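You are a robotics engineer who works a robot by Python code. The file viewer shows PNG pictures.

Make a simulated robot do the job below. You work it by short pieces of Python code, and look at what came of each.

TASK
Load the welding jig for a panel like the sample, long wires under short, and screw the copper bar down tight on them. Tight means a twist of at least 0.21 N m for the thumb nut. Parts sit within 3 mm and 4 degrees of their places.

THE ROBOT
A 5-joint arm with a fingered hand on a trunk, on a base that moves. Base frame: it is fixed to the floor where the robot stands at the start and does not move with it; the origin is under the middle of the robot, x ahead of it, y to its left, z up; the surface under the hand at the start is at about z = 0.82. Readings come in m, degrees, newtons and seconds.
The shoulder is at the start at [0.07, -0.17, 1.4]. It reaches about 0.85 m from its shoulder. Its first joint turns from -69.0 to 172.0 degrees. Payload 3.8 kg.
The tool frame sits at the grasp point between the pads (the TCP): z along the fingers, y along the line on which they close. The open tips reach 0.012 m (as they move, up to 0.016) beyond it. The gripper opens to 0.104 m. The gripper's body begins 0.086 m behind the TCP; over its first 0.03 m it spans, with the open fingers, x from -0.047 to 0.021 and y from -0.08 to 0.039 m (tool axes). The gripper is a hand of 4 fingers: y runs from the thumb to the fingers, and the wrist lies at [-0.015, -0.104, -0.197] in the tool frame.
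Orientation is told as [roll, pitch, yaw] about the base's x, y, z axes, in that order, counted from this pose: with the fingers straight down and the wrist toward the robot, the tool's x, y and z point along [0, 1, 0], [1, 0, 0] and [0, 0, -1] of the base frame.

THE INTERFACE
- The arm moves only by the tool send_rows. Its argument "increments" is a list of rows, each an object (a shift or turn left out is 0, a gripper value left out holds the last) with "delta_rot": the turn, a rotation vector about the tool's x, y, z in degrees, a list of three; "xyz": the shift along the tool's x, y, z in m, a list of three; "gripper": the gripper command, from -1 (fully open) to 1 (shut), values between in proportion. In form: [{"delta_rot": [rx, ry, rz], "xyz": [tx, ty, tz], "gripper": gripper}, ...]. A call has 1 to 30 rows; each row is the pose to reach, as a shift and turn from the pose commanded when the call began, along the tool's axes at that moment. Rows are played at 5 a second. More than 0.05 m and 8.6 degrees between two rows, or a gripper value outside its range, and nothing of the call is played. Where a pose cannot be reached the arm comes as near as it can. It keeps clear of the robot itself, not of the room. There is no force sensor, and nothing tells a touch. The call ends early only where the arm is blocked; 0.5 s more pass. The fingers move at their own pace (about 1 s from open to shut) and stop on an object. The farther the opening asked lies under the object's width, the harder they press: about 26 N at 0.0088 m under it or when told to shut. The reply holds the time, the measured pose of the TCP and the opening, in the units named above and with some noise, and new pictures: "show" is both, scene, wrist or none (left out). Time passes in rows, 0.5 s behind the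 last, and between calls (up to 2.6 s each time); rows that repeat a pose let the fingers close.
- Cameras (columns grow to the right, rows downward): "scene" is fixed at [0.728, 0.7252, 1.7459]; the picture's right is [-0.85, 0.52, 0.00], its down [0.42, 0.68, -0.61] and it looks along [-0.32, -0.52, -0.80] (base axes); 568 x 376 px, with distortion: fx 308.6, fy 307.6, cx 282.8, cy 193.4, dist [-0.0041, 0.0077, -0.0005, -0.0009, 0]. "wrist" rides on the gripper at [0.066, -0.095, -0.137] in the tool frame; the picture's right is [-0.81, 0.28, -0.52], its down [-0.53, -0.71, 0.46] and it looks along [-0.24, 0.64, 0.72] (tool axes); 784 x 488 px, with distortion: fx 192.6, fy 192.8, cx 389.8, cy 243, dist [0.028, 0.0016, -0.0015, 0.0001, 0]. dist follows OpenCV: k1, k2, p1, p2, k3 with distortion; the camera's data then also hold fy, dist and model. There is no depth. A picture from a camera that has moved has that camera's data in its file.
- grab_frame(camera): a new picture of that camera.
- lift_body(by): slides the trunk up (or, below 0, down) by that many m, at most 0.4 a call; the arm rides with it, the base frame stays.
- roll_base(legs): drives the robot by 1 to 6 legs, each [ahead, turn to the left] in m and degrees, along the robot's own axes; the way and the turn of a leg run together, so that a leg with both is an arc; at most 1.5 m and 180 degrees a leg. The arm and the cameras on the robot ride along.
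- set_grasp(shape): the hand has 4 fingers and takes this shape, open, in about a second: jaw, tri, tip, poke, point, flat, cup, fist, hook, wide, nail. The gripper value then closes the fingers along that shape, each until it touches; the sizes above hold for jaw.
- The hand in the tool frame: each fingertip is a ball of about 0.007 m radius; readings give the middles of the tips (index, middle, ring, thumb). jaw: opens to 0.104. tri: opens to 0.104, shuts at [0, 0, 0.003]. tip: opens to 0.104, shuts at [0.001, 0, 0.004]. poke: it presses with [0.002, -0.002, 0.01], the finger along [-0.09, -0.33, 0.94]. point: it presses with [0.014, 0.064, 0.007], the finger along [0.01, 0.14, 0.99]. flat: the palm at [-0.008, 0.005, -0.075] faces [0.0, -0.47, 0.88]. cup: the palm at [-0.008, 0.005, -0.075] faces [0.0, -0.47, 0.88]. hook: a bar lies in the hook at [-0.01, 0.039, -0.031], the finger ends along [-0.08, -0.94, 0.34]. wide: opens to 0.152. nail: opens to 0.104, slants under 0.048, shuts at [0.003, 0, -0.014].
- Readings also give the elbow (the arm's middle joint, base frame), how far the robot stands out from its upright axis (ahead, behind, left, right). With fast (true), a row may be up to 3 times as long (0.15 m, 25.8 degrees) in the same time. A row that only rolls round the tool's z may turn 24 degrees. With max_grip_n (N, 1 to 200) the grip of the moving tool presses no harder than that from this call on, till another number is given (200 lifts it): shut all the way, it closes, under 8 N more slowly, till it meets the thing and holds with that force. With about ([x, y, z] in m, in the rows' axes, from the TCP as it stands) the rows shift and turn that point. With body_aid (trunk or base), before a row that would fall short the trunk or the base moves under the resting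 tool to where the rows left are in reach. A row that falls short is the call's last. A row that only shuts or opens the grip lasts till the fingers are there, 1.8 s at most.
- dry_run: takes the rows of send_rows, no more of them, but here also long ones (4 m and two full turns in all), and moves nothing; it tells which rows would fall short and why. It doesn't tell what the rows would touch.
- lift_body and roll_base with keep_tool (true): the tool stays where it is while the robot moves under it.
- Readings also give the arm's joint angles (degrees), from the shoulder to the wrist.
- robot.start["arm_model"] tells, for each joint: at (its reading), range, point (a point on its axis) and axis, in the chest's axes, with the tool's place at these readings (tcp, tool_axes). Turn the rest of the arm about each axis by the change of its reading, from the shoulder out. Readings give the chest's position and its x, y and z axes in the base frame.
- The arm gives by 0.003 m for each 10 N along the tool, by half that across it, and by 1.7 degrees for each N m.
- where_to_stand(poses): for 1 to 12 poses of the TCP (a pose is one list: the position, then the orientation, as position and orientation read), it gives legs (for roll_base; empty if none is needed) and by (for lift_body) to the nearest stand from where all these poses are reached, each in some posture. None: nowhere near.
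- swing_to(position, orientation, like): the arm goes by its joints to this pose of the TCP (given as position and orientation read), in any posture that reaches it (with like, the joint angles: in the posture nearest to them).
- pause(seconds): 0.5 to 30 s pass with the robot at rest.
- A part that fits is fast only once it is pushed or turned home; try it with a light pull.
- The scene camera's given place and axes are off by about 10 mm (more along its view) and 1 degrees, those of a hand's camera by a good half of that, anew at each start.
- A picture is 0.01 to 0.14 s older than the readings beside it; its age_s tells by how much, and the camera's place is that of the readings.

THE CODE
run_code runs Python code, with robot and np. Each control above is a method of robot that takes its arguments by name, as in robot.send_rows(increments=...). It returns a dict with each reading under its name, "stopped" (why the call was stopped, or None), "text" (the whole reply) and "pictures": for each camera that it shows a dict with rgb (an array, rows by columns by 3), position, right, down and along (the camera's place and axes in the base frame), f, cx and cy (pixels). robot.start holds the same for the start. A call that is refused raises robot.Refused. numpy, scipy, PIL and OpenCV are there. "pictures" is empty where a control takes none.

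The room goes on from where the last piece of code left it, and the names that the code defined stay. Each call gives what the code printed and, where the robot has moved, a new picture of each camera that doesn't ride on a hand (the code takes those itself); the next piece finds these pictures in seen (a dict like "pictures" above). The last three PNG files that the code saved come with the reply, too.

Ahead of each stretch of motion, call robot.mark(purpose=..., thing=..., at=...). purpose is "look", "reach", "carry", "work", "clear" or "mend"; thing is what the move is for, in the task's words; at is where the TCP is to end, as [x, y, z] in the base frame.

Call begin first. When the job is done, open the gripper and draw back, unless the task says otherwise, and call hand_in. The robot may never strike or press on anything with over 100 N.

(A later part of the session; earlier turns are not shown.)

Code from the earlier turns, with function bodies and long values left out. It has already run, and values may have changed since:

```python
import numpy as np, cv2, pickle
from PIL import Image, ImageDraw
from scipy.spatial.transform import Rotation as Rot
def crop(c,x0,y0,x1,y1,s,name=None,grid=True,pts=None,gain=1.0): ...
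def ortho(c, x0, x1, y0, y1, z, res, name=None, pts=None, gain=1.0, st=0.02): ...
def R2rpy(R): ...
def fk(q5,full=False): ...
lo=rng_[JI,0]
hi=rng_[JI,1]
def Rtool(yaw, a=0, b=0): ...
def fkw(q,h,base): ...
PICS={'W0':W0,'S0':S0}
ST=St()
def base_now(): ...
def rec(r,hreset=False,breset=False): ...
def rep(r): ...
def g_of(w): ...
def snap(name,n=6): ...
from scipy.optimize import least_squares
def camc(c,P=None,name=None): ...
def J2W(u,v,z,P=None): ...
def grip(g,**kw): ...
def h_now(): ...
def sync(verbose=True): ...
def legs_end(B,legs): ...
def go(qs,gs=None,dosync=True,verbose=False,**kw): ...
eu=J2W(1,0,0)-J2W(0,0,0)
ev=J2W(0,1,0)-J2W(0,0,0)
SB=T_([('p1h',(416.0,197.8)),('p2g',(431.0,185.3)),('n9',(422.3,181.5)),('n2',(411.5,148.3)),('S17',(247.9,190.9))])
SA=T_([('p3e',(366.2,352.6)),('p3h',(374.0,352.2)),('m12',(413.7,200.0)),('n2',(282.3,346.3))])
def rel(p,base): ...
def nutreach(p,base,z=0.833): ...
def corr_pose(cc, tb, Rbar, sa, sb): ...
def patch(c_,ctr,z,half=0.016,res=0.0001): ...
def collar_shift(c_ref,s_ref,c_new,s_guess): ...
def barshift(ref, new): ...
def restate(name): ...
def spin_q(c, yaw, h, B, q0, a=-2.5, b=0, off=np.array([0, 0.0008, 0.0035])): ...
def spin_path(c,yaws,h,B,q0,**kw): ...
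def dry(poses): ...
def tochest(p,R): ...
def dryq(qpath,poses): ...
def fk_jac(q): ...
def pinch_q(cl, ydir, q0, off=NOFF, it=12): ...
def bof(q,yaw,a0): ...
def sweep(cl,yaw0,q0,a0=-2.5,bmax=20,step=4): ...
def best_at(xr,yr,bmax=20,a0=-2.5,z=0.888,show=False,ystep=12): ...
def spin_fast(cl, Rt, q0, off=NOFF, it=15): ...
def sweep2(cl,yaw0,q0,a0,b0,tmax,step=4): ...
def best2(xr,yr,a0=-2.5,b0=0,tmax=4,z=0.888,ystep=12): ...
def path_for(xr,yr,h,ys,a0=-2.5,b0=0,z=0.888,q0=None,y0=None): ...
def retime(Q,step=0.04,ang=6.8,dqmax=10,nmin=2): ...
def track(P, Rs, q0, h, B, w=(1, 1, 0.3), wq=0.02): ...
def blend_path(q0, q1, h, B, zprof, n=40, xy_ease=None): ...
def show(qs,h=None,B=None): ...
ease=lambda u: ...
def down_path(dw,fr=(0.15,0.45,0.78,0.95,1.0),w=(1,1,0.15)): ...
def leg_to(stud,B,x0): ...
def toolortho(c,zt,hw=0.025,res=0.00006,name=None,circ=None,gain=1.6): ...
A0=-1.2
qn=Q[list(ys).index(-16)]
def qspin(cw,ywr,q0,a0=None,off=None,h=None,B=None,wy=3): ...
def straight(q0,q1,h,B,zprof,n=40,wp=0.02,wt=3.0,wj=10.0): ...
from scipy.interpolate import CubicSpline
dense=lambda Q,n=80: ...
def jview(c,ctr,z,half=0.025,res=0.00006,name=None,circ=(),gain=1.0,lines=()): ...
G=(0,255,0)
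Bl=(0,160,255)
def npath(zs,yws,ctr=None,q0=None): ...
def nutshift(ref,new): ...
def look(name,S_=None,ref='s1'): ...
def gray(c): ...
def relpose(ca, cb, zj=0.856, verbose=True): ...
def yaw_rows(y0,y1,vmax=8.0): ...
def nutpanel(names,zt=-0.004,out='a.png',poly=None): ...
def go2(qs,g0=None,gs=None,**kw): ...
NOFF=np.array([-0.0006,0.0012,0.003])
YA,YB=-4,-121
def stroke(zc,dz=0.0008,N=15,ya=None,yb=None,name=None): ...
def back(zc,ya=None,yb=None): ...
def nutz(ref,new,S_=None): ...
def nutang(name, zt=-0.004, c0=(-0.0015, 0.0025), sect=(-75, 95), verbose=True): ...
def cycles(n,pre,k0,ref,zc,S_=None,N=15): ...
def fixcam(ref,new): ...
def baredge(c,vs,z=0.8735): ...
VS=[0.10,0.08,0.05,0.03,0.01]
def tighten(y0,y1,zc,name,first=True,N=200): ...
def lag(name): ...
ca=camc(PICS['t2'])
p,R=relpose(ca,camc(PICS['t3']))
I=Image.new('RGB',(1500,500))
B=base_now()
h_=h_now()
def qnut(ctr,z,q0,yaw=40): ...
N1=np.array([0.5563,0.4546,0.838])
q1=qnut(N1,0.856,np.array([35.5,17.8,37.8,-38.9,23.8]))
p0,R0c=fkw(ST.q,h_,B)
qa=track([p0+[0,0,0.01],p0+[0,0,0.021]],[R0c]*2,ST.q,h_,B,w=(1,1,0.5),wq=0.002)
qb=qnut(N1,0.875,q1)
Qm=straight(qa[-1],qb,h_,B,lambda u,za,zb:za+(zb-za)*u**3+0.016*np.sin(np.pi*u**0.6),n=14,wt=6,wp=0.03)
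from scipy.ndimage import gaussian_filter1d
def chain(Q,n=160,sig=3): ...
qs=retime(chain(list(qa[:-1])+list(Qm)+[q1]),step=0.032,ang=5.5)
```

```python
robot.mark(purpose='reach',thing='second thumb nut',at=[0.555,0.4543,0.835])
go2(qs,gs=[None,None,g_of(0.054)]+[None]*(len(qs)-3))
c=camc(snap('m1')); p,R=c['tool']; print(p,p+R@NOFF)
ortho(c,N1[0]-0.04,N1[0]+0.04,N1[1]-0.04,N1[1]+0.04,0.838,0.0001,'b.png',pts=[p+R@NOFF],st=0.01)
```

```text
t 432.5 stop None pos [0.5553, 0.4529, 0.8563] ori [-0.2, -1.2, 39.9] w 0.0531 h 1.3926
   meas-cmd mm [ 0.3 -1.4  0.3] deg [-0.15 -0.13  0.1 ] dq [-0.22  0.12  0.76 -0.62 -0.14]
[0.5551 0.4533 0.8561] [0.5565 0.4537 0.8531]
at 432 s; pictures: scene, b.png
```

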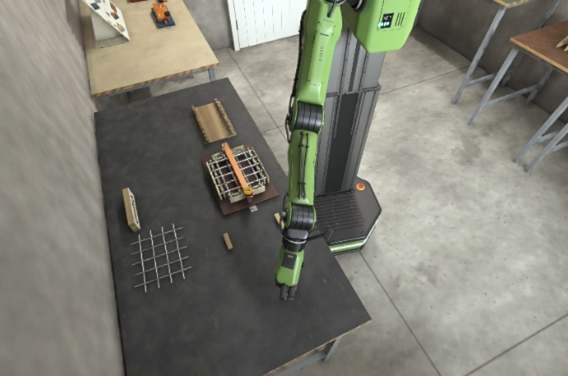

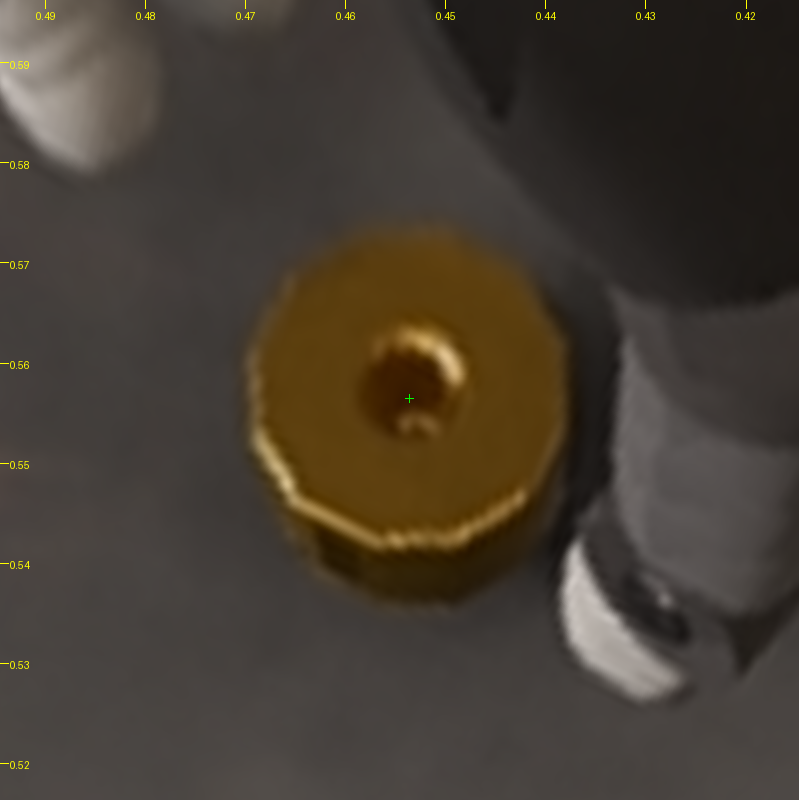

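```python
qs=down_path([0.0007,0.0,-0.0210]); show(qs[-1:])
r=go2(qs)
assert 0.8335<r['position'][2]<0.8372, r['position']
r=grip(1,max_grip_n=15)
c=camc(snap('m2',10)); print(c['tool'][0],R2rpy(c['tool'][1]))
nutpanel(['n4','m2'],out='b.png'); nutang('n4',sect=(-55,40)); nutang('m2',sect=(-55,40))
```

```text
[0.5557 0.4543 0.835 ] [ 0.  -1.2 40.9] [ 39.8  17.3  26.1 -31.1  21.8]
t 434.1 stop None pos [0.5546, 0.4545, 0.8357] ori [-0.1, -1.1, 40.8] w 0.0531 h 1.3926
   meas-cmd mm [-1.   0.2  0.8] deg [-0.16 -0.02 -0.06] dq [-0.36  0.09  1.06 -0.83  0.03]
t 435.8 stop None pos [0.5547, 0.4543, 0.8356] ori [-0.1, -1.1, 40.8] w 0.025 h 1.3926
   meas-cmd mm [-0.9 -0.   0.7] deg [-0.16 -0.02 -0.06] dq [-0.36  0.09  1.06 -0.93  0.03]
   tips [[0.009, 0.0185, 0.0039], [-0.0084, 0.0196, 0.0045], [-0.0252, -0.0071, -0.0569], [0.0002, -0.0211, 0.0027]]
[0.5551 0.4548 0.8353] [-0.0929 -1.096  40.7769]
    n4 centre [-0.8  1.2] corner in hand 6.2 apothem 15.02 cost 19.7 clockwise angle in the world 4.4
    m2 centre [-1.6  0.3] corner in hand 22.8 apothem 15.68 cost 22.0 clockwise angle in the world 12.1
at 436 s; pictures: scene, b.png
```

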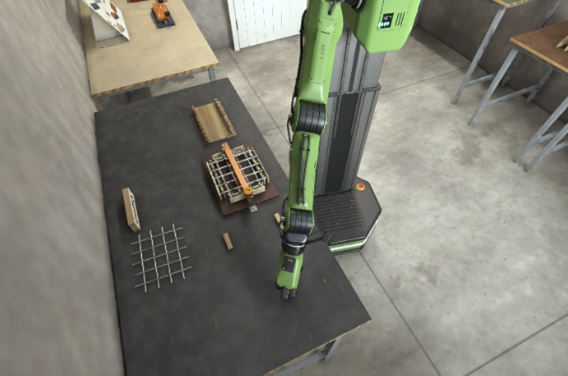

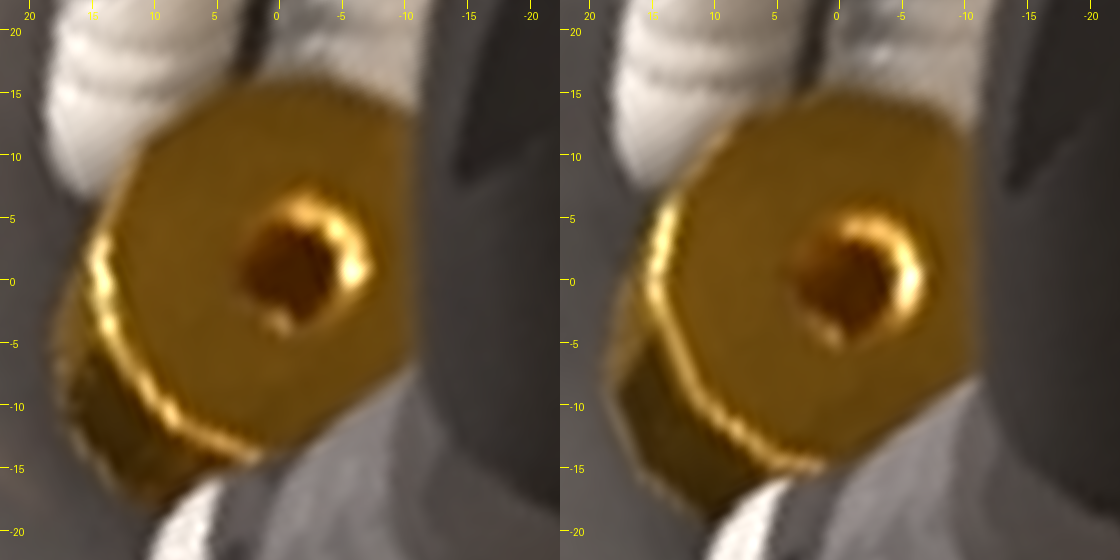

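```python
robot.mark(purpose='carry',thing='second thumb nut',at=[float(SA[0]),float(SA[1]),0.89])
p0,R0c=fkw(ST.q,h_now(),base_now())
fr=[0.04,0.15,0.35,0.6,0.82,0.95,1.0]
qs=track([p0+[0,0,0.095*f] for f in fr],[R0c]*len(fr),ST.q,h_now(),base_now(),w=(1,1,0.03),wq=0.002)[1:]; show(qs)
r=go2(qs); assert r['position'][2]>0.922 and r['gripper_width']>0.018
B=base_now(); xa,e=leg_to(SA,B,[-0.08,-19]); print(xa,e,legs_end(B,[list(xa)]))
print([np.round(fkw(ST.q,h_now(),legs_end(B,[list(xa*u)]))[0],3) for u in (0.33,0.66,1)])
r=robot.roll_base(legs=[[float(xa[0]),float(xa[1])]]); rec(r,breset=True); rep(r); print(r['robot x, y, heading'],base_now(),rel(SA,base_now()))
snap('m3',10); nutpanel(['m2','m3'],out='b.png')
```

```text
[0.5556 0.4543 0.8387] [ 0.  -1.2 40.6] [ 38.7  17.4  29.  -33.   22.3]
   [0.5556 0.4543 0.8492] [ 0.  -1.2 40. ] [ 36.6  17.7  35.1 -37.2  23.3]
   [0.5556 0.4543 0.8682] [ 0.  -1.2 39.1] [ 34.4  18.2  43.1 -43.3  24.8]
   [0.5556 0.4543 0.8919] [ 0.  -1.2 37.9] [ 32.8  18.9  50.7 -49.7  26.2]
   [0.5556 0.4543 0.9128] [ 0.  -1.2 37. ] [ 32.1  19.4  56.  -54.7  27.2]
   [0.5556 0.4543 0.9252] [ 0.  -1.2 36.4] [ 31.9  19.7  58.8 -57.4  27.7]
   [0.5556 0.4543 0.9299] [ 0.  -1.2 36.2] [ 31.8  19.9  59.8 -58.4  27.9]
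t 437.6 stop None pos [0.5561, 0.4546, 0.93] ori [0.0, -1.2, 36.2] w 0.023 h 1.3926
   meas-cmd mm [0.5 0.3 0.1] deg [-0.02 -0.02 -0.  ] dq [ 0.07  0.05  0.19 -0.27 -0.07]
[ -0.0812 -19.4741] [-0. -0.] (np.float64(-0.07333429273425754), np.float64(-0.08103189619636206), np.float64(50.08411642289646))
[array([0.593, 0.361, 0.93 ]), array([0.62 , 0.264, 0.93 ]), array([0.636, 0.162, 0.93 ])]
t 439.5 stop None pos [0.636, 0.163, 0.93] ori [0.0, -1.2, 17.0] w 0.0229 h 1.3936
   meas-cmd mm [0.3 0.3 0.2] deg [-0.02 -0.02  0.03] dq [-0.03  0.05  0.29 -0.37 -0.07]
[-0.073, -0.0834, 50.2] (np.float64(-0.0731), np.float64(-0.083), np.float64(50.32280081597629)) [ 0.3044 -0.4688  0.8872]
at 439 s; pictures: scene, b.png
```

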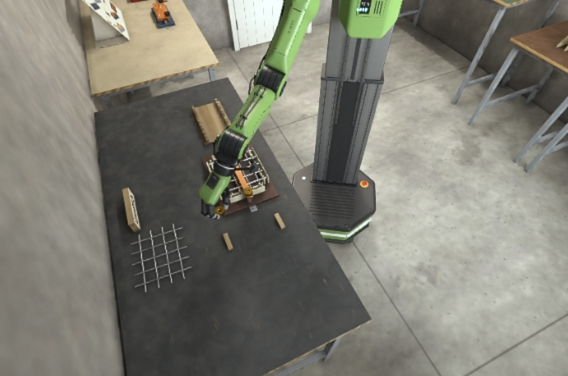

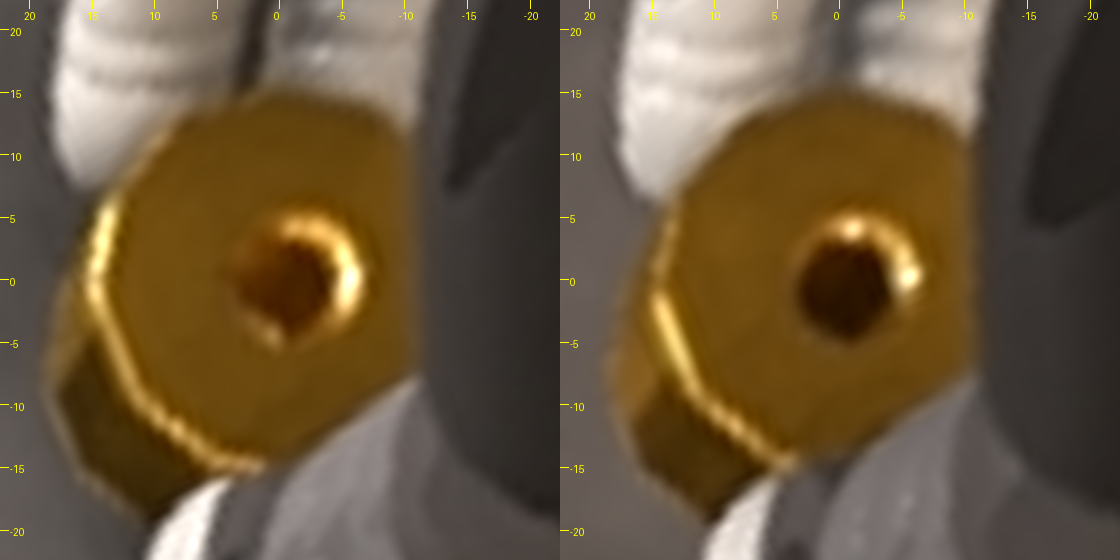

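```python
NOFF=np.array([-0.0008,0.0007,0.003]); B=base_now(); h_=h_now(); sync()
q1,t_=qspin(np.r_[SA[:2],0.912],-31,qn); print(q1,t_)
Qp=straight(ST.q,q1,h_,B,lambda u,za,zb:za+(zb-za)*u**4,n=16,wt=8,wp=0.03)
qs=retime(dense(Qp),step=0.032,ang=5.5); show(qs)
assert min(fkw(q,h_,B)[0][2] for q in qs)>0.9135
go(qs)
c=camc(snap('a1',10)); p,R=c['tool']; print(p,R2rpy(R),'nut axis',p+R@NOFF,SA)
jview(c,SA,0.8735,name='a.png',circ=[(SA,0.004,G),(SA,0.005,G),(p+R@NOFF,0.004,Bl)],gain=0.9)
jview(c,J2W(0,-0.04,0.86),0.8605,half=0.12,res=0.00022,name='b.png')
```

```text
sync mm [-0.1  0.8  0.7] [-0.03  0.01 -0.01]
[-51.1052  74.2242 111.0319 -40.351   98.6337] 0.5383466590241269
   [0.6358 0.1582 0.9297] [ 0.2 -1.7 16.4] [ 30.8  20.3  61.1 -58.4  28.8]
   [0.6354 0.1473 0.9297] [ 0.7 -2.9 15.2] [ 28.3  21.3  64.2 -58.3  30.9]
   [0.633  0.1301 0.9297] [ 1.5 -4.7 13.5] [ 24.3  22.9  69.1 -58.2  34.4]
   [0.6268 0.1071 0.9297] [ 2.5 -6.9 11.7] [ 18.8  25.2  75.3 -57.9  39. ]
   [0.6161 0.0788 0.9297] [ 3.5 -9.  10. ] [ 12.1  28.2  82.3 -57.3  44.6]
   [0.6038 0.0512 0.9295] [  4.2 -10.7   9.1] [  5.5  31.4  88.3 -56.4  50. ]
   [0.5904 0.0241 0.9293] [  4.6 -11.9   8.8] [ -1.1  35.   93.4 -55.2  55.4]
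   [ 0.5764 -0.0027  0.9289] [  4.7 -12.5   9.1] [ -7.7  38.9  97.8 -53.8  60.8]
   [ 0.5619 -0.0292  0.9281] [  4.4 -12.6   9.9] [-14.4  43.4 101.5 -52.   66.4]
   [ 0.547  -0.0555  0.9271] [  3.9 -12.   11.2] [-21.4  48.5 104.6 -50.   72.3]
   [ 0.5316 -0.0815  0.9254] [  3.  -10.6  13. ] [-28.6  54.2 107.  -47.8  78.5]
   [ 0.5155 -0.1069  0.9229] [ 1.8 -8.1 15.1] [-36.3  60.7 108.9 -45.3  85.3]
   [ 0.5018 -0.126   0.9201] [ 0.8 -5.4 16.9] [-42.6  66.4 109.9 -43.2  91. ]
   [ 0.4908 -0.1386  0.9175] [ 0.2 -2.9 18.2] [-47.4  70.7 110.6 -41.6  95.2]
   [ 0.4838 -0.1453  0.9157] [-0.2 -1.3 19. ] [-50.1  73.3 110.9 -40.7  97.7]
   [ 0.4811 -0.1475  0.915 ] [-0.3 -0.7 19.3] [-51.1  74.2 111.  -40.4  98.6]
   dz -0.0012 min band 10
t 443.1 stop None pos [0.4813, -0.1468, 0.9128] ori [-0.1, -0.6, 19.4] w 0.0219 h 1.3931
   meas-cmd mm [ 0.2 -0.  -2.2] deg [0.11 0.18 0.1 ] dq [-0.09 -0.02 -0.23  0.45  0.07]
[ 0.4813 -0.1462  0.9129] [-0.148  -0.5886 19.3878] nut axis [ 0.4822 -0.1467  0.9099] [ 0.4821 -0.148   0.8872]
at 443 s; pictures: scene, a.png, b.png
```

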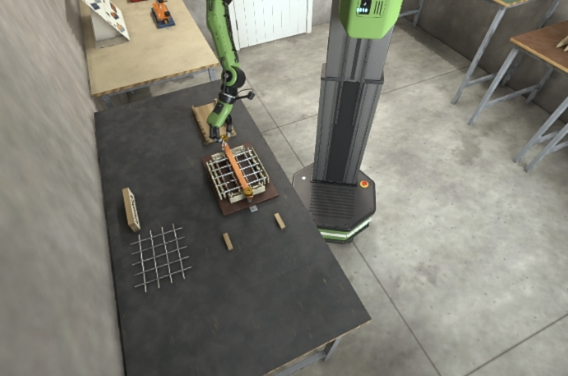

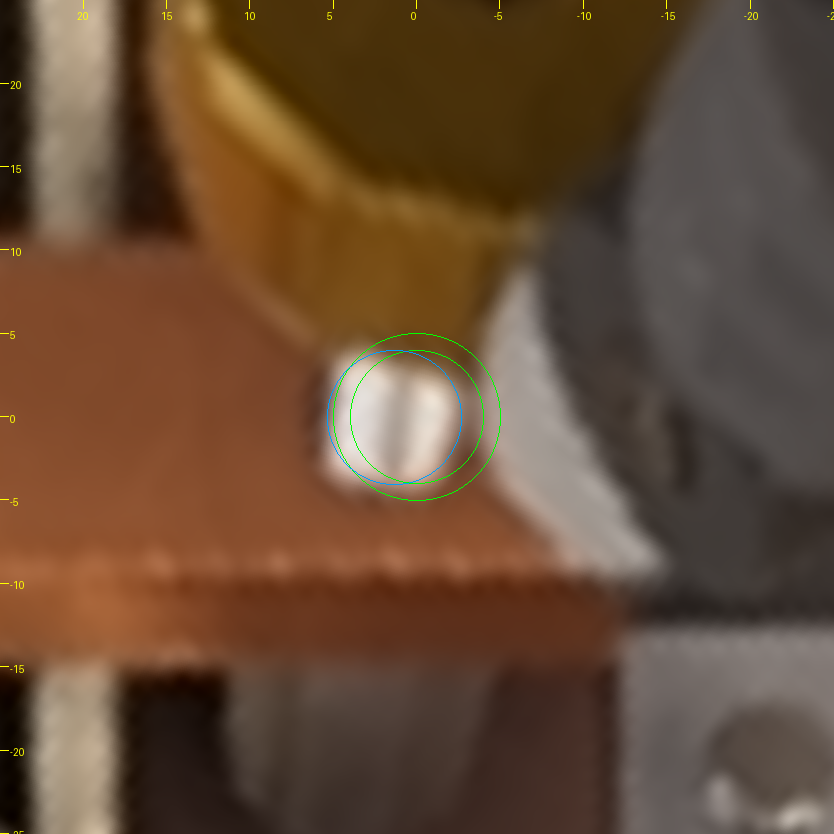

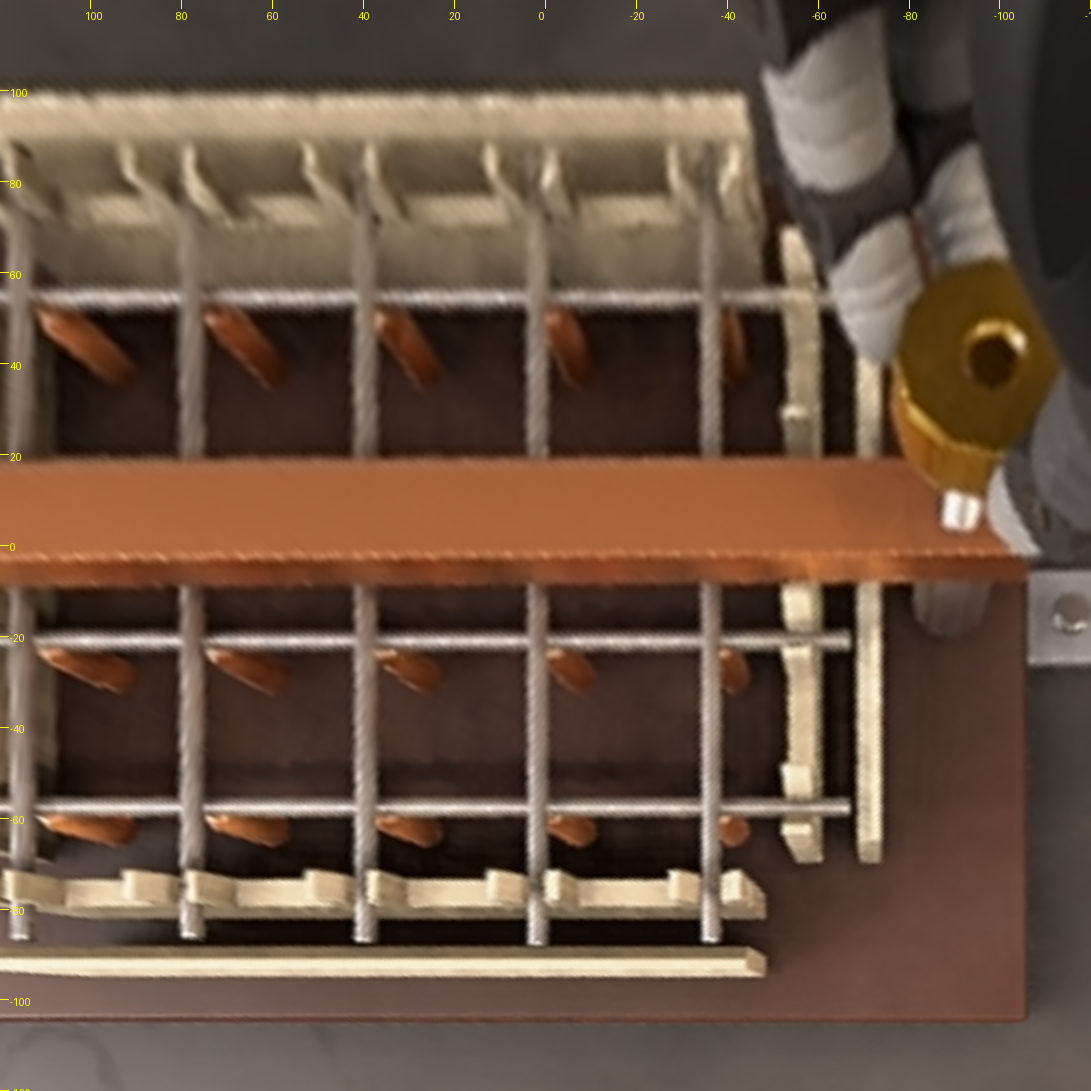

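```python
SA2=SA+0.0005*eu+0.0014*ev
CB=np.r_[SA[:2],0]+0.0004*eu+0.0004*ev
qs=npath([0.909,0.904,0.8995,0.896,0.894],[-29.5,-27,-25,-23,-22])
go2(qs); c=look('a2',SA2,'a1'); relpose(camc(PICS['a1']),c)
```

```text
tilt [0.6 0.5 0.3 0.1 0.1]
t 444.5 stop None pos [0.4816, -0.1473, 0.8976] ori [-0.1, -1.2, 28.2] w 0.0217 h 1.3931
   meas-cmd mm [ 0.2 -0.2  0.6] deg [-0.14  0.01 -0.12] dq [-0.2   0.38  0.24 -0.39  0.48]
   nut centre - stud mm [ 0.2 -0.4] z 0.8937 rpy [-0.1 -1.2 28.2] nut in picture (array([0.3, 0.1]), 0.95) tips [[10.0, 16.8, 3.0], [-8.9, 19.0, 3.0], [-1.2, -20.3, 3.2]]
   n 234 picture - reading mm [-0.4  0.6 -0.2] deg [-0.18 -0.08  0.1 ] rms 0.26 -> TCP [ 0.4815 -0.1461  0.8965]
at 445 s; pictures: scene, a.png
```

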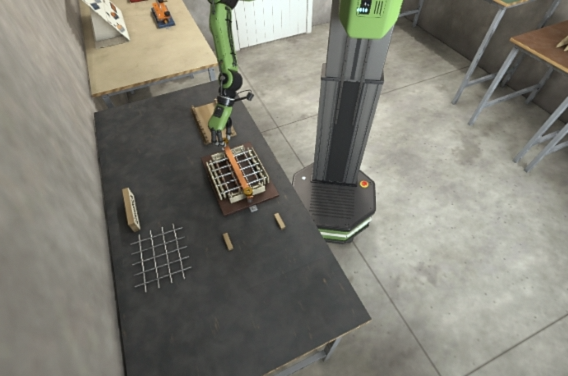

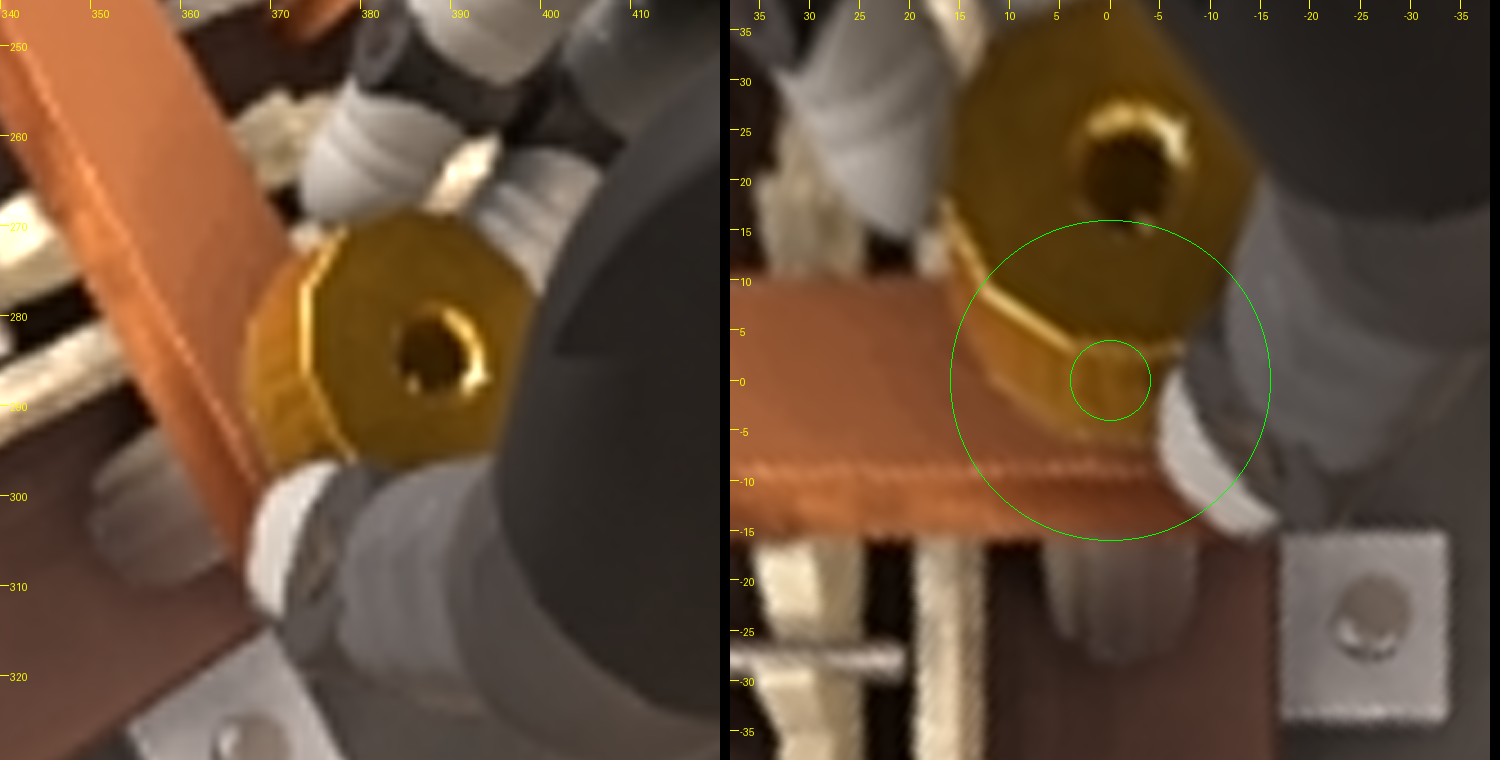

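```python
qs=npath([0.8925,0.890,0.8875,0.886],[-20,-16,-12,-10])
go2(qs); c=look('a3',SA2,'a1'); relpose(camc(PICS['a1']),c); print(lag('a3'))
```

```text
tilt [0.1 0.3 0.7 1.1]
t 445.8 stop None pos [0.4815, -0.1465, 0.8911] ori [0.0, -2.2, 40.4] w 0.0219 h 1.3922
   meas-cmd mm [0.7 1.2 2.1] deg [-0.02  0.05  0.1 ] dq [-0.29  1.    0.28 -0.    0.96]
   nut centre - stud mm [-0.2  0.5] z 0.888 rpy [-0.  -2.2 40.4] nut in picture (array([ 1.3, -0.1]), 0.85) tips [[10.0, 16.8, 3.0], [-10.2, 18.3, 3.6], [0.6, -19.4, 3.2]]
   n 224 picture - reading mm [-0.2  0.4  0. ] deg [-0.19 -0.03  0.07] rms 0.32 -> TCP [ 0.4812 -0.1457  0.891 ]
(array([0.6, 1.6, 2. ]), array([-0.05,  0.04,  0.12]))
at 446 s; pictures: scene, a.png
```

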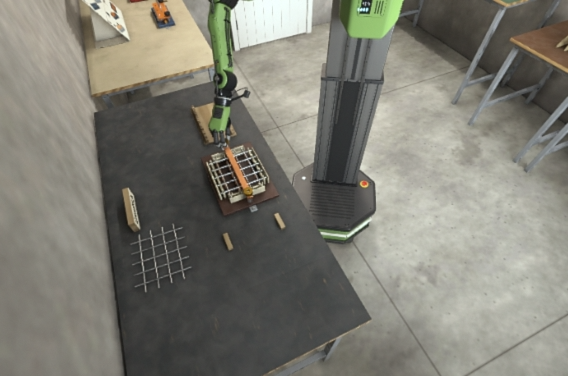

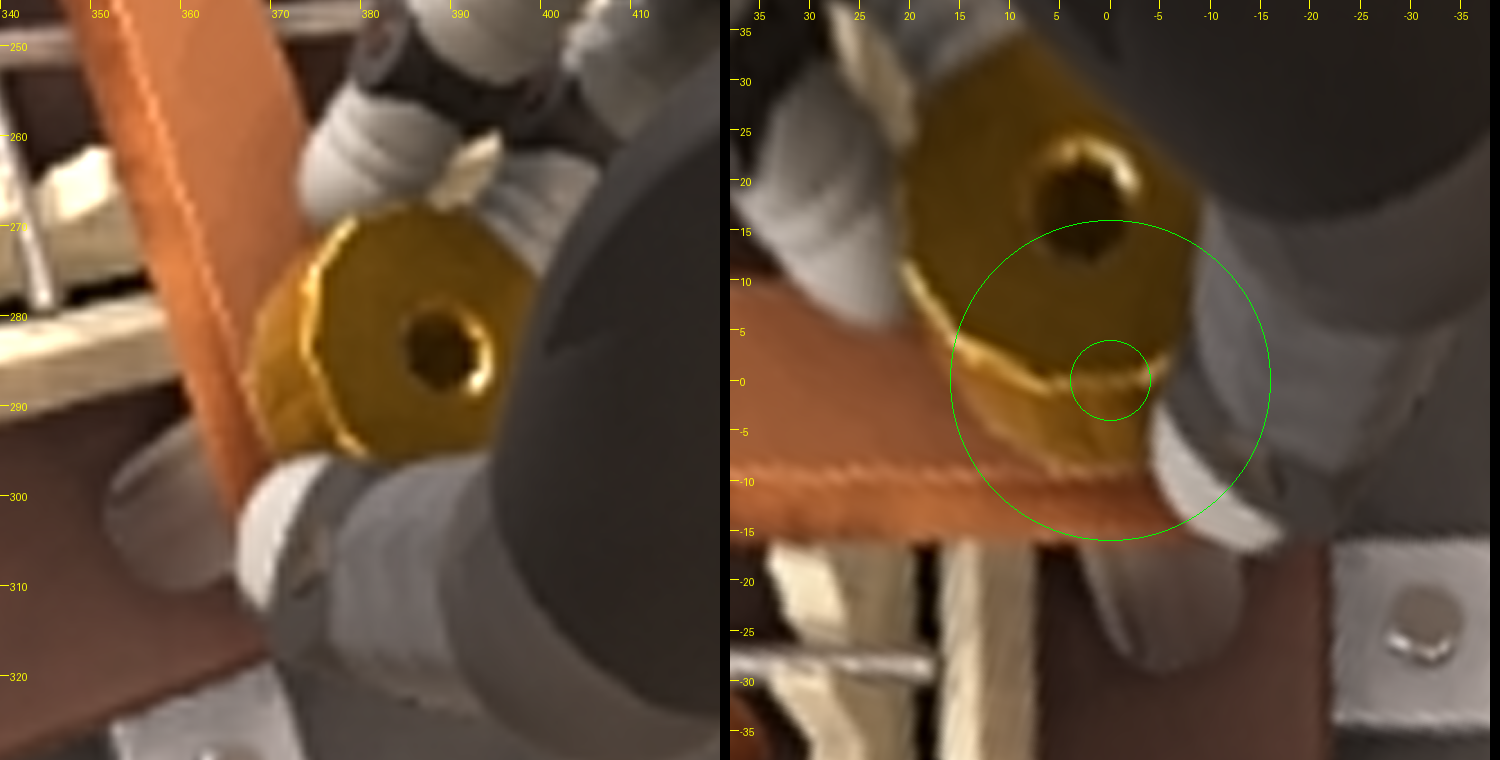

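```python
robot.mark(purpose='work',thing='second thumb nut',at=[float(SA[0]),float(SA[1]),0.888])
yw=yaw_rows(-10,YB,7.8); go2(npath(np.linspace(0.886,0.8858,len(yw)),yw)); snap('a5'); print(lag('a5'))
NOFF=np.array([-0.0006,0.0012,0.003])
back(0.8875); snap('a6',8); nutang('a6',sect=(-70,70))
k,zc=cycles(2,'a',6,'a6',0.8875,S_=SA2)
nutpanel(['a5','a%d'%(k-1),'a%d'%k],out='b.png'); c=look('tmp',SA2,'a6')
```

```text
tilt [1.  1.  1.2 1.5 1.9 2.  2.  1.8 1.5 1.2 0.9 0.7 0.6 0.8 1.2 1.6 1.8]
t 449.5 stop None pos [0.4842, -0.1468, 0.8897] ori [0.4, -3.2, -70.4] w 0.0242 h 1.3921
   meas-cmd mm [ 1.2 -0.4  1. ] deg [-0.14 -0.16  0.28] dq [ 0.06  0.26  0.49 -0.23 -0.22]
(array([ 1.8, -0. ,  1.1]), array([-0.13, -0.12,  0.28]))
   tilt [1.7 1.2 0.8 0.7 0.8 1.1 1.4 1.8 2.  2.1 1.9 1.5 1.1 0.7 0.6 1.  1.2]
t 454.4 stop None pos [0.4822, -0.1487, 0.8912] ori [-0.1, -2.2, 46.4] w 0.0435 h 1.3921
   meas-cmd mm [ 1.  -0.6  0.8] deg [-0.11  0.18  0.1 ] dq [-0.17  0.47  0.14 -0.01  0.47]
    a6 centre [-0.5  2.1] corner in hand 22.0 apothem 15.26 cost 36.9 clockwise angle in the world 5.6
   tilt [0.9 0.7 0.8 1.1 1.6 1.9 2.  1.9 1.7 1.3 1.  0.8 0.7 0.8 1.2 1.6 1.9]
t 459.0 stop None pos [0.4819, -0.1463, 0.89] ori [0.2, -3.0, -70.9] w 0.024 h 1.3921
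   meas-cmd mm [-1.  -0.   0.8] deg [-0.    0.11 -0.23] dq [-0.2  -0.05  0.62 -0.5   0.25]
   tips [[9.1, 19.1, 4.3], [-8.3, 18.8, 4.6], [1.3, -19.0, 1.6]]
   tilt [1.6 1.2 0.8 0.7 0.8 1.1 1.4 1.7 2.  2.1 1.9 1.5 1.  0.7 0.6 1.  1.2]
t 464.1 stop None pos [0.4802, -0.1474, 0.8898] ori [-0.1, -2.4, 46.5] w 0.0441 h 1.3918
   meas-cmd mm [-1.   0.8 -0.3] deg [0.03 0.05 0.2 ] dq [-0.08  0.25  0.04  0.19  0.16]
    a8 centre [-1.6  2.9] corner in hand 13.4 apothem 15.41 cost 49.3 clockwise angle in the world 26.9
   nut top dz mm -0.4 side -0.01 match 0.96
   >>> turn - stroke (mod 30) -5.7
   tilt [1.  0.7 0.8 1.1 1.6 1.9 2.  1.9 1.6 1.3 1.  0.7 0.6 0.8 1.2 1.6 1.8]
t 469.1 stop None pos [0.4824, -0.1462, 0.8894] ori [0.4, -2.9, -70.9] w 0.0235 h 1.3919
   meas-cmd mm [-0.3  0.   0.5] deg [ 0.14 -0.06 -0.22] dq [ 0.14 -0.02  0.1  -0.22  0.12]
   tips [[8.8, 18.4, 3.3], [-9.7, 20.4, 3.8], [-0.1, -19.4, 2.9]]
   tilt [1.6 1.2 0.8 0.7 0.8 1.  1.4 1.7 2.  2.  1.9 1.5 1.1 0.7 0.7 1.  1.3]
t 474.0 stop None pos [0.4814, -0.1491, 0.89] ori [0.0, -2.4, 46.2] w 0.0429 h 1.3918
   meas-cmd mm [ 0.2 -0.9  0.2] deg [ 0.07  0.16 -0.09] dq [-0.14  0.28  0.06 -0.02  0.4 ]
    a10 centre [-1.7  3.7] corner in hand 11.3 apothem 15.63 cost 39.1 clockwise angle in the world 25.1
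   nut top dz mm -0.48 side -0.14 match 0.97
   >>> turn - stroke (mod 30) 1.1
   nut centre - stud mm [-0.2 -1.2] z 0.8861 rpy [-0.  -2.4 46.2] nut in picture (array([ 1.1, -1.2]), 0.97) tips [[7.7, 29.3, 3.8], [-7.4, 28.4, 4.1], [-0.3, -28.6, 3.5]]
at 474 s; pictures: scene, b.png, a.png
```

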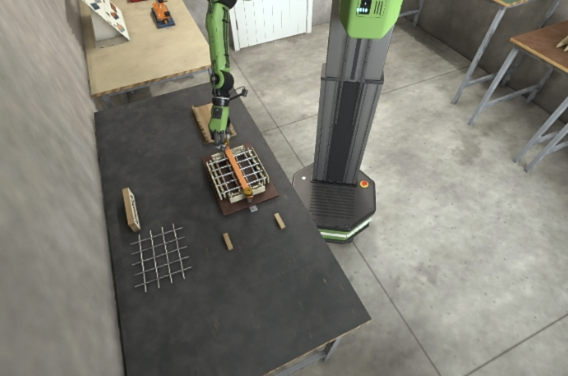

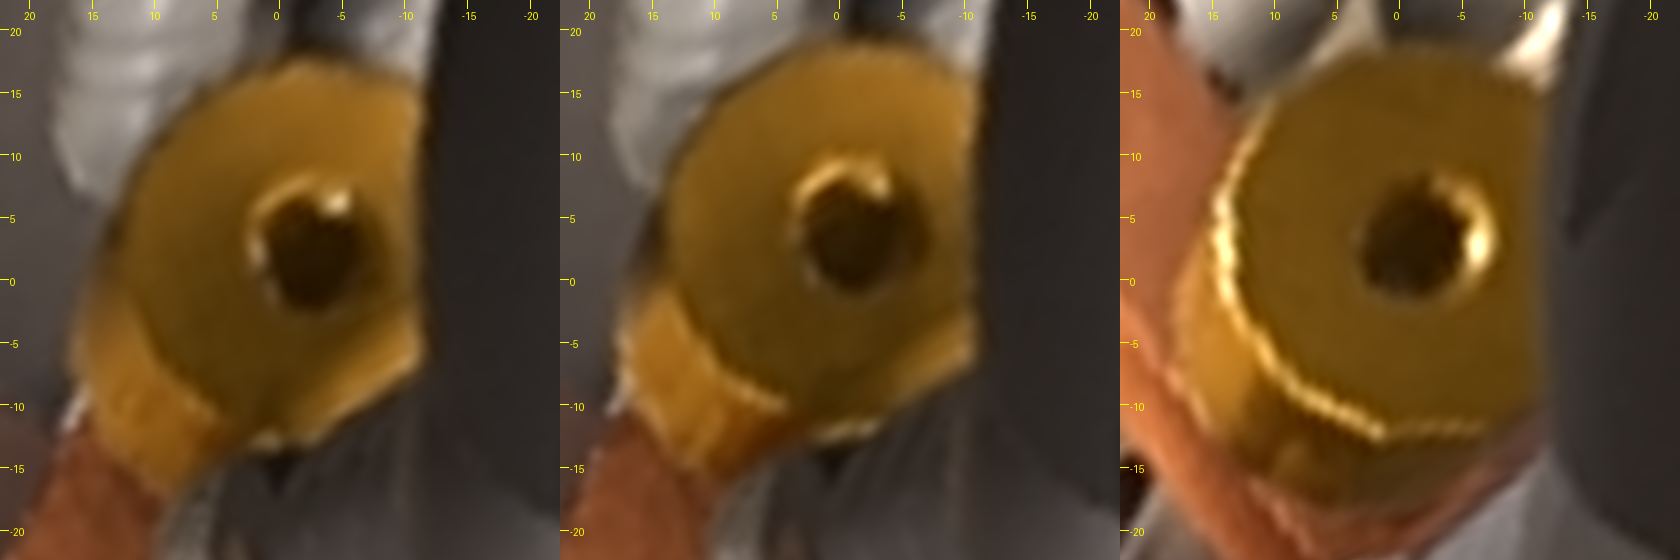

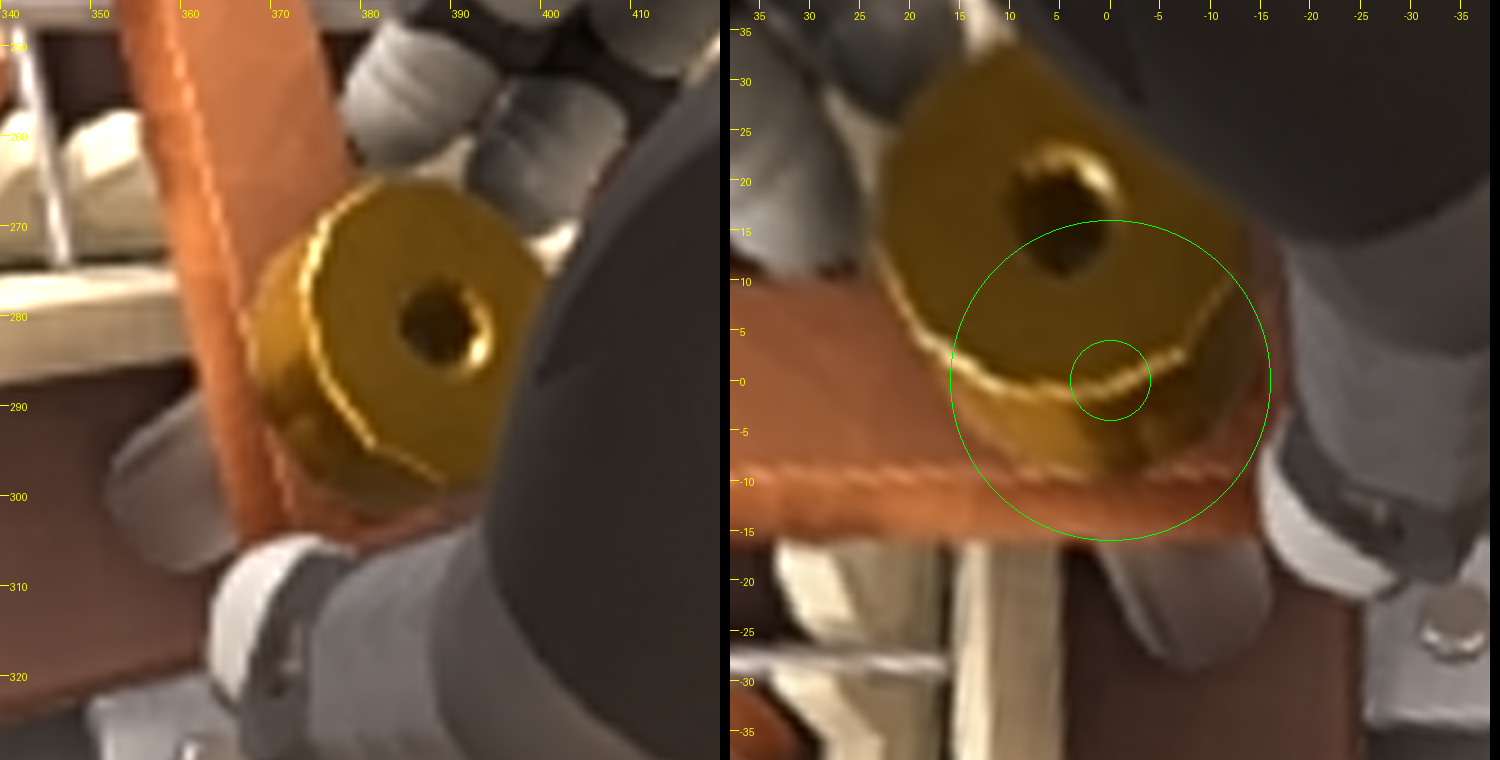

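```python
def cycles(n,pre,k0,ref,zc,S_=None,N=12):
    prev=nutang('%s%d'%(pre,k0),sect=(-70,70),verbose=False)[0]; k=k0
    for i in range(n):
        zc=max(zc,0.8846); stroke(zc,N=N,name='%s%d'%(pre,k+1)); dp,dr=lag('%s%d'%(pre,k+1)); print('   lag',dp,dr)
        back(zc-0.0003); k+=2; snap('%s%d'%(pre,k),8)
        aw,_=nutang('%s%d'%(pre,k),sect=(-70,70)); dz=nutz(ref,'%s%d'%(pre,k),S_)
        dev=(aw-prev-(YA-YB)+15)%30-15; print('   >>> turn - stroke (mod 30)',round(dev,1)); prev=aw; zc-=0.00035
        if not -9<dev<6 or np.hypot(*dp[:2])>2.8 or dr[2]>0.4: print('RESISTS'); break
    return k,zc
k,zc=cycles(3,'a',k,'a6',0.8868,S_=SA2)
nutpanel(['a%d'%(k-2),'a%d'%(k-1),'a%d'%k],out='b.png')
```

```text
tilt [1.  0.7 0.8 1.2 1.6 1.9 2.  1.9 1.6 1.2 0.9 0.7 0.6 0.7 1.1 1.6 1.8]
t 478.8 stop None pos [0.4817, -0.1461, 0.8885] ori [0.0, -2.9, -70.9] w 0.0218 h 1.3935
   meas-cmd mm [-1.   0.1 -0. ] deg [-0.02  0.31 -0.24] dq [ 0.15 -0.1   0.05 -0.58 -0.09]
   tips [[8.8, 18.7, 3.8], [-8.6, 19.8, 3.4], [1.1, -18.8, 2.5]]
   lag [-0.3  0.3 -0.7] [-0.06  0.34 -0.22]
   tilt [1.6 1.2 0.8 0.7 0.8 1.  1.3 1.7 1.9 2.  1.9 1.5 1.1 0.7 0.7 1.1 1.3]
t 483.7 stop None pos [0.482, -0.1484, 0.8885] ori [-0.3, -2.4, 46.5] w 0.0424 h 1.3914
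   meas-cmd mm [ 0.9 -0.2 -0.9] deg [-0.17 -0.    0.2 ] dq [-0.12  0.15  0.02 -0.06 -0.12]
    a12 centre [-1.1  3.6] corner in hand 8.7 apothem 15.46 cost 36.4 clockwise angle in the world 22.2
   nut top dz mm -1.16 side -0.13 match 0.97
   >>> turn - stroke (mod 30) 0.1
   tilt [1.1 0.8 0.8 1.2 1.6 1.9 2.  1.8 1.6 1.2 0.9 0.7 0.6 0.7 1.1 1.6 1.8]
t 488.4 stop None pos [0.4809, -0.1469, 0.8869] ori [0.1, -2.9, -70.5] w 0.0248 h 1.3911
   meas-cmd mm [-1.8 -0.6 -1.3] deg [0.   0.21 0.17] dq [-0.04  0.02  0.3  -0.15 -0.19]
   tips [[9.2, 20.1, 4.6], [-9.2, 20.3, 3.1], [0.9, -19.0, 2.2]]
   lag [-1.3  0.1 -1.4] [0.01 0.18 0.16]
   tilt [1.6 1.1 0.8 0.6 0.7 1.  1.3 1.6 1.9 2.  1.9 1.5 1.1 0.8 0.8 1.2 1.4]
t 493.2 stop None pos [0.4788, -0.1485, 0.888] ori [-0.4, -2.6, 46.1] w 0.0424 h 1.394
   meas-cmd mm [-2.4 -0.2 -1.1] deg [-0.15 -0.14 -0.2 ] dq [ 0.08 -0.28  0.17 -0.39 -0.34]
    a14 centre [-2.1  4.3] corner in hand 6.4 apothem 15.8 cost 38.8 clockwise angle in the world 20.2
   nut top dz mm -1.68 side -0.18 match 0.96
   >>> turn - stroke (mod 30) 1.1
   tilt [1.2 0.9 0.9 1.2 1.6 1.9 1.9 1.8 1.5 1.2 0.9 0.6 0.6 0.7 1.1 1.5 1.8]
t 498.3 stop None pos [0.4832, -0.1464, 0.8864] ori [0.3, -2.8, -70.7] w 0.0246 h 1.3929
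   meas-cmd mm [ 0.6 -0.1 -1.4] deg [ 0.14  0.04 -0.02] dq [ 0.05 -0.05 -0.15  0.09  0.01]
   tips [[9.1, 17.8, 4.3], [-7.8, 19.0, 3.5], [0.0, -19.6, 1.9]]
   lag [ 0.6  0.  -1. ] [ 0.12  0.09 -0.05]
   tilt [1.5 1.1 0.7 0.6 0.7 0.9 1.3 1.6 1.9 2.  1.9 1.5 1.1 0.8 0.9 1.3 1.5]
t 503.2 stop None pos [0.482, -0.1482, 0.8887] ori [-0.4, -2.6, 46.5] w 0.0443 h 1.3923
   meas-cmd mm [ 0.8  0.1 -0. ] deg [-0.21 -0.05  0.2 ] dq [-0.15  0.45  0.22 -0.21  0.  ]
    a16 centre [-2.1  2.2] corner in hand 4.6 apothem 15.69 cost 46.5 clockwise angle in the world 18.0
   nut top dz mm -2.08 side -0.19 match 0.95
   >>> turn - stroke (mod 30) 0.8
at 503 s; pictures: scene, b.png
```

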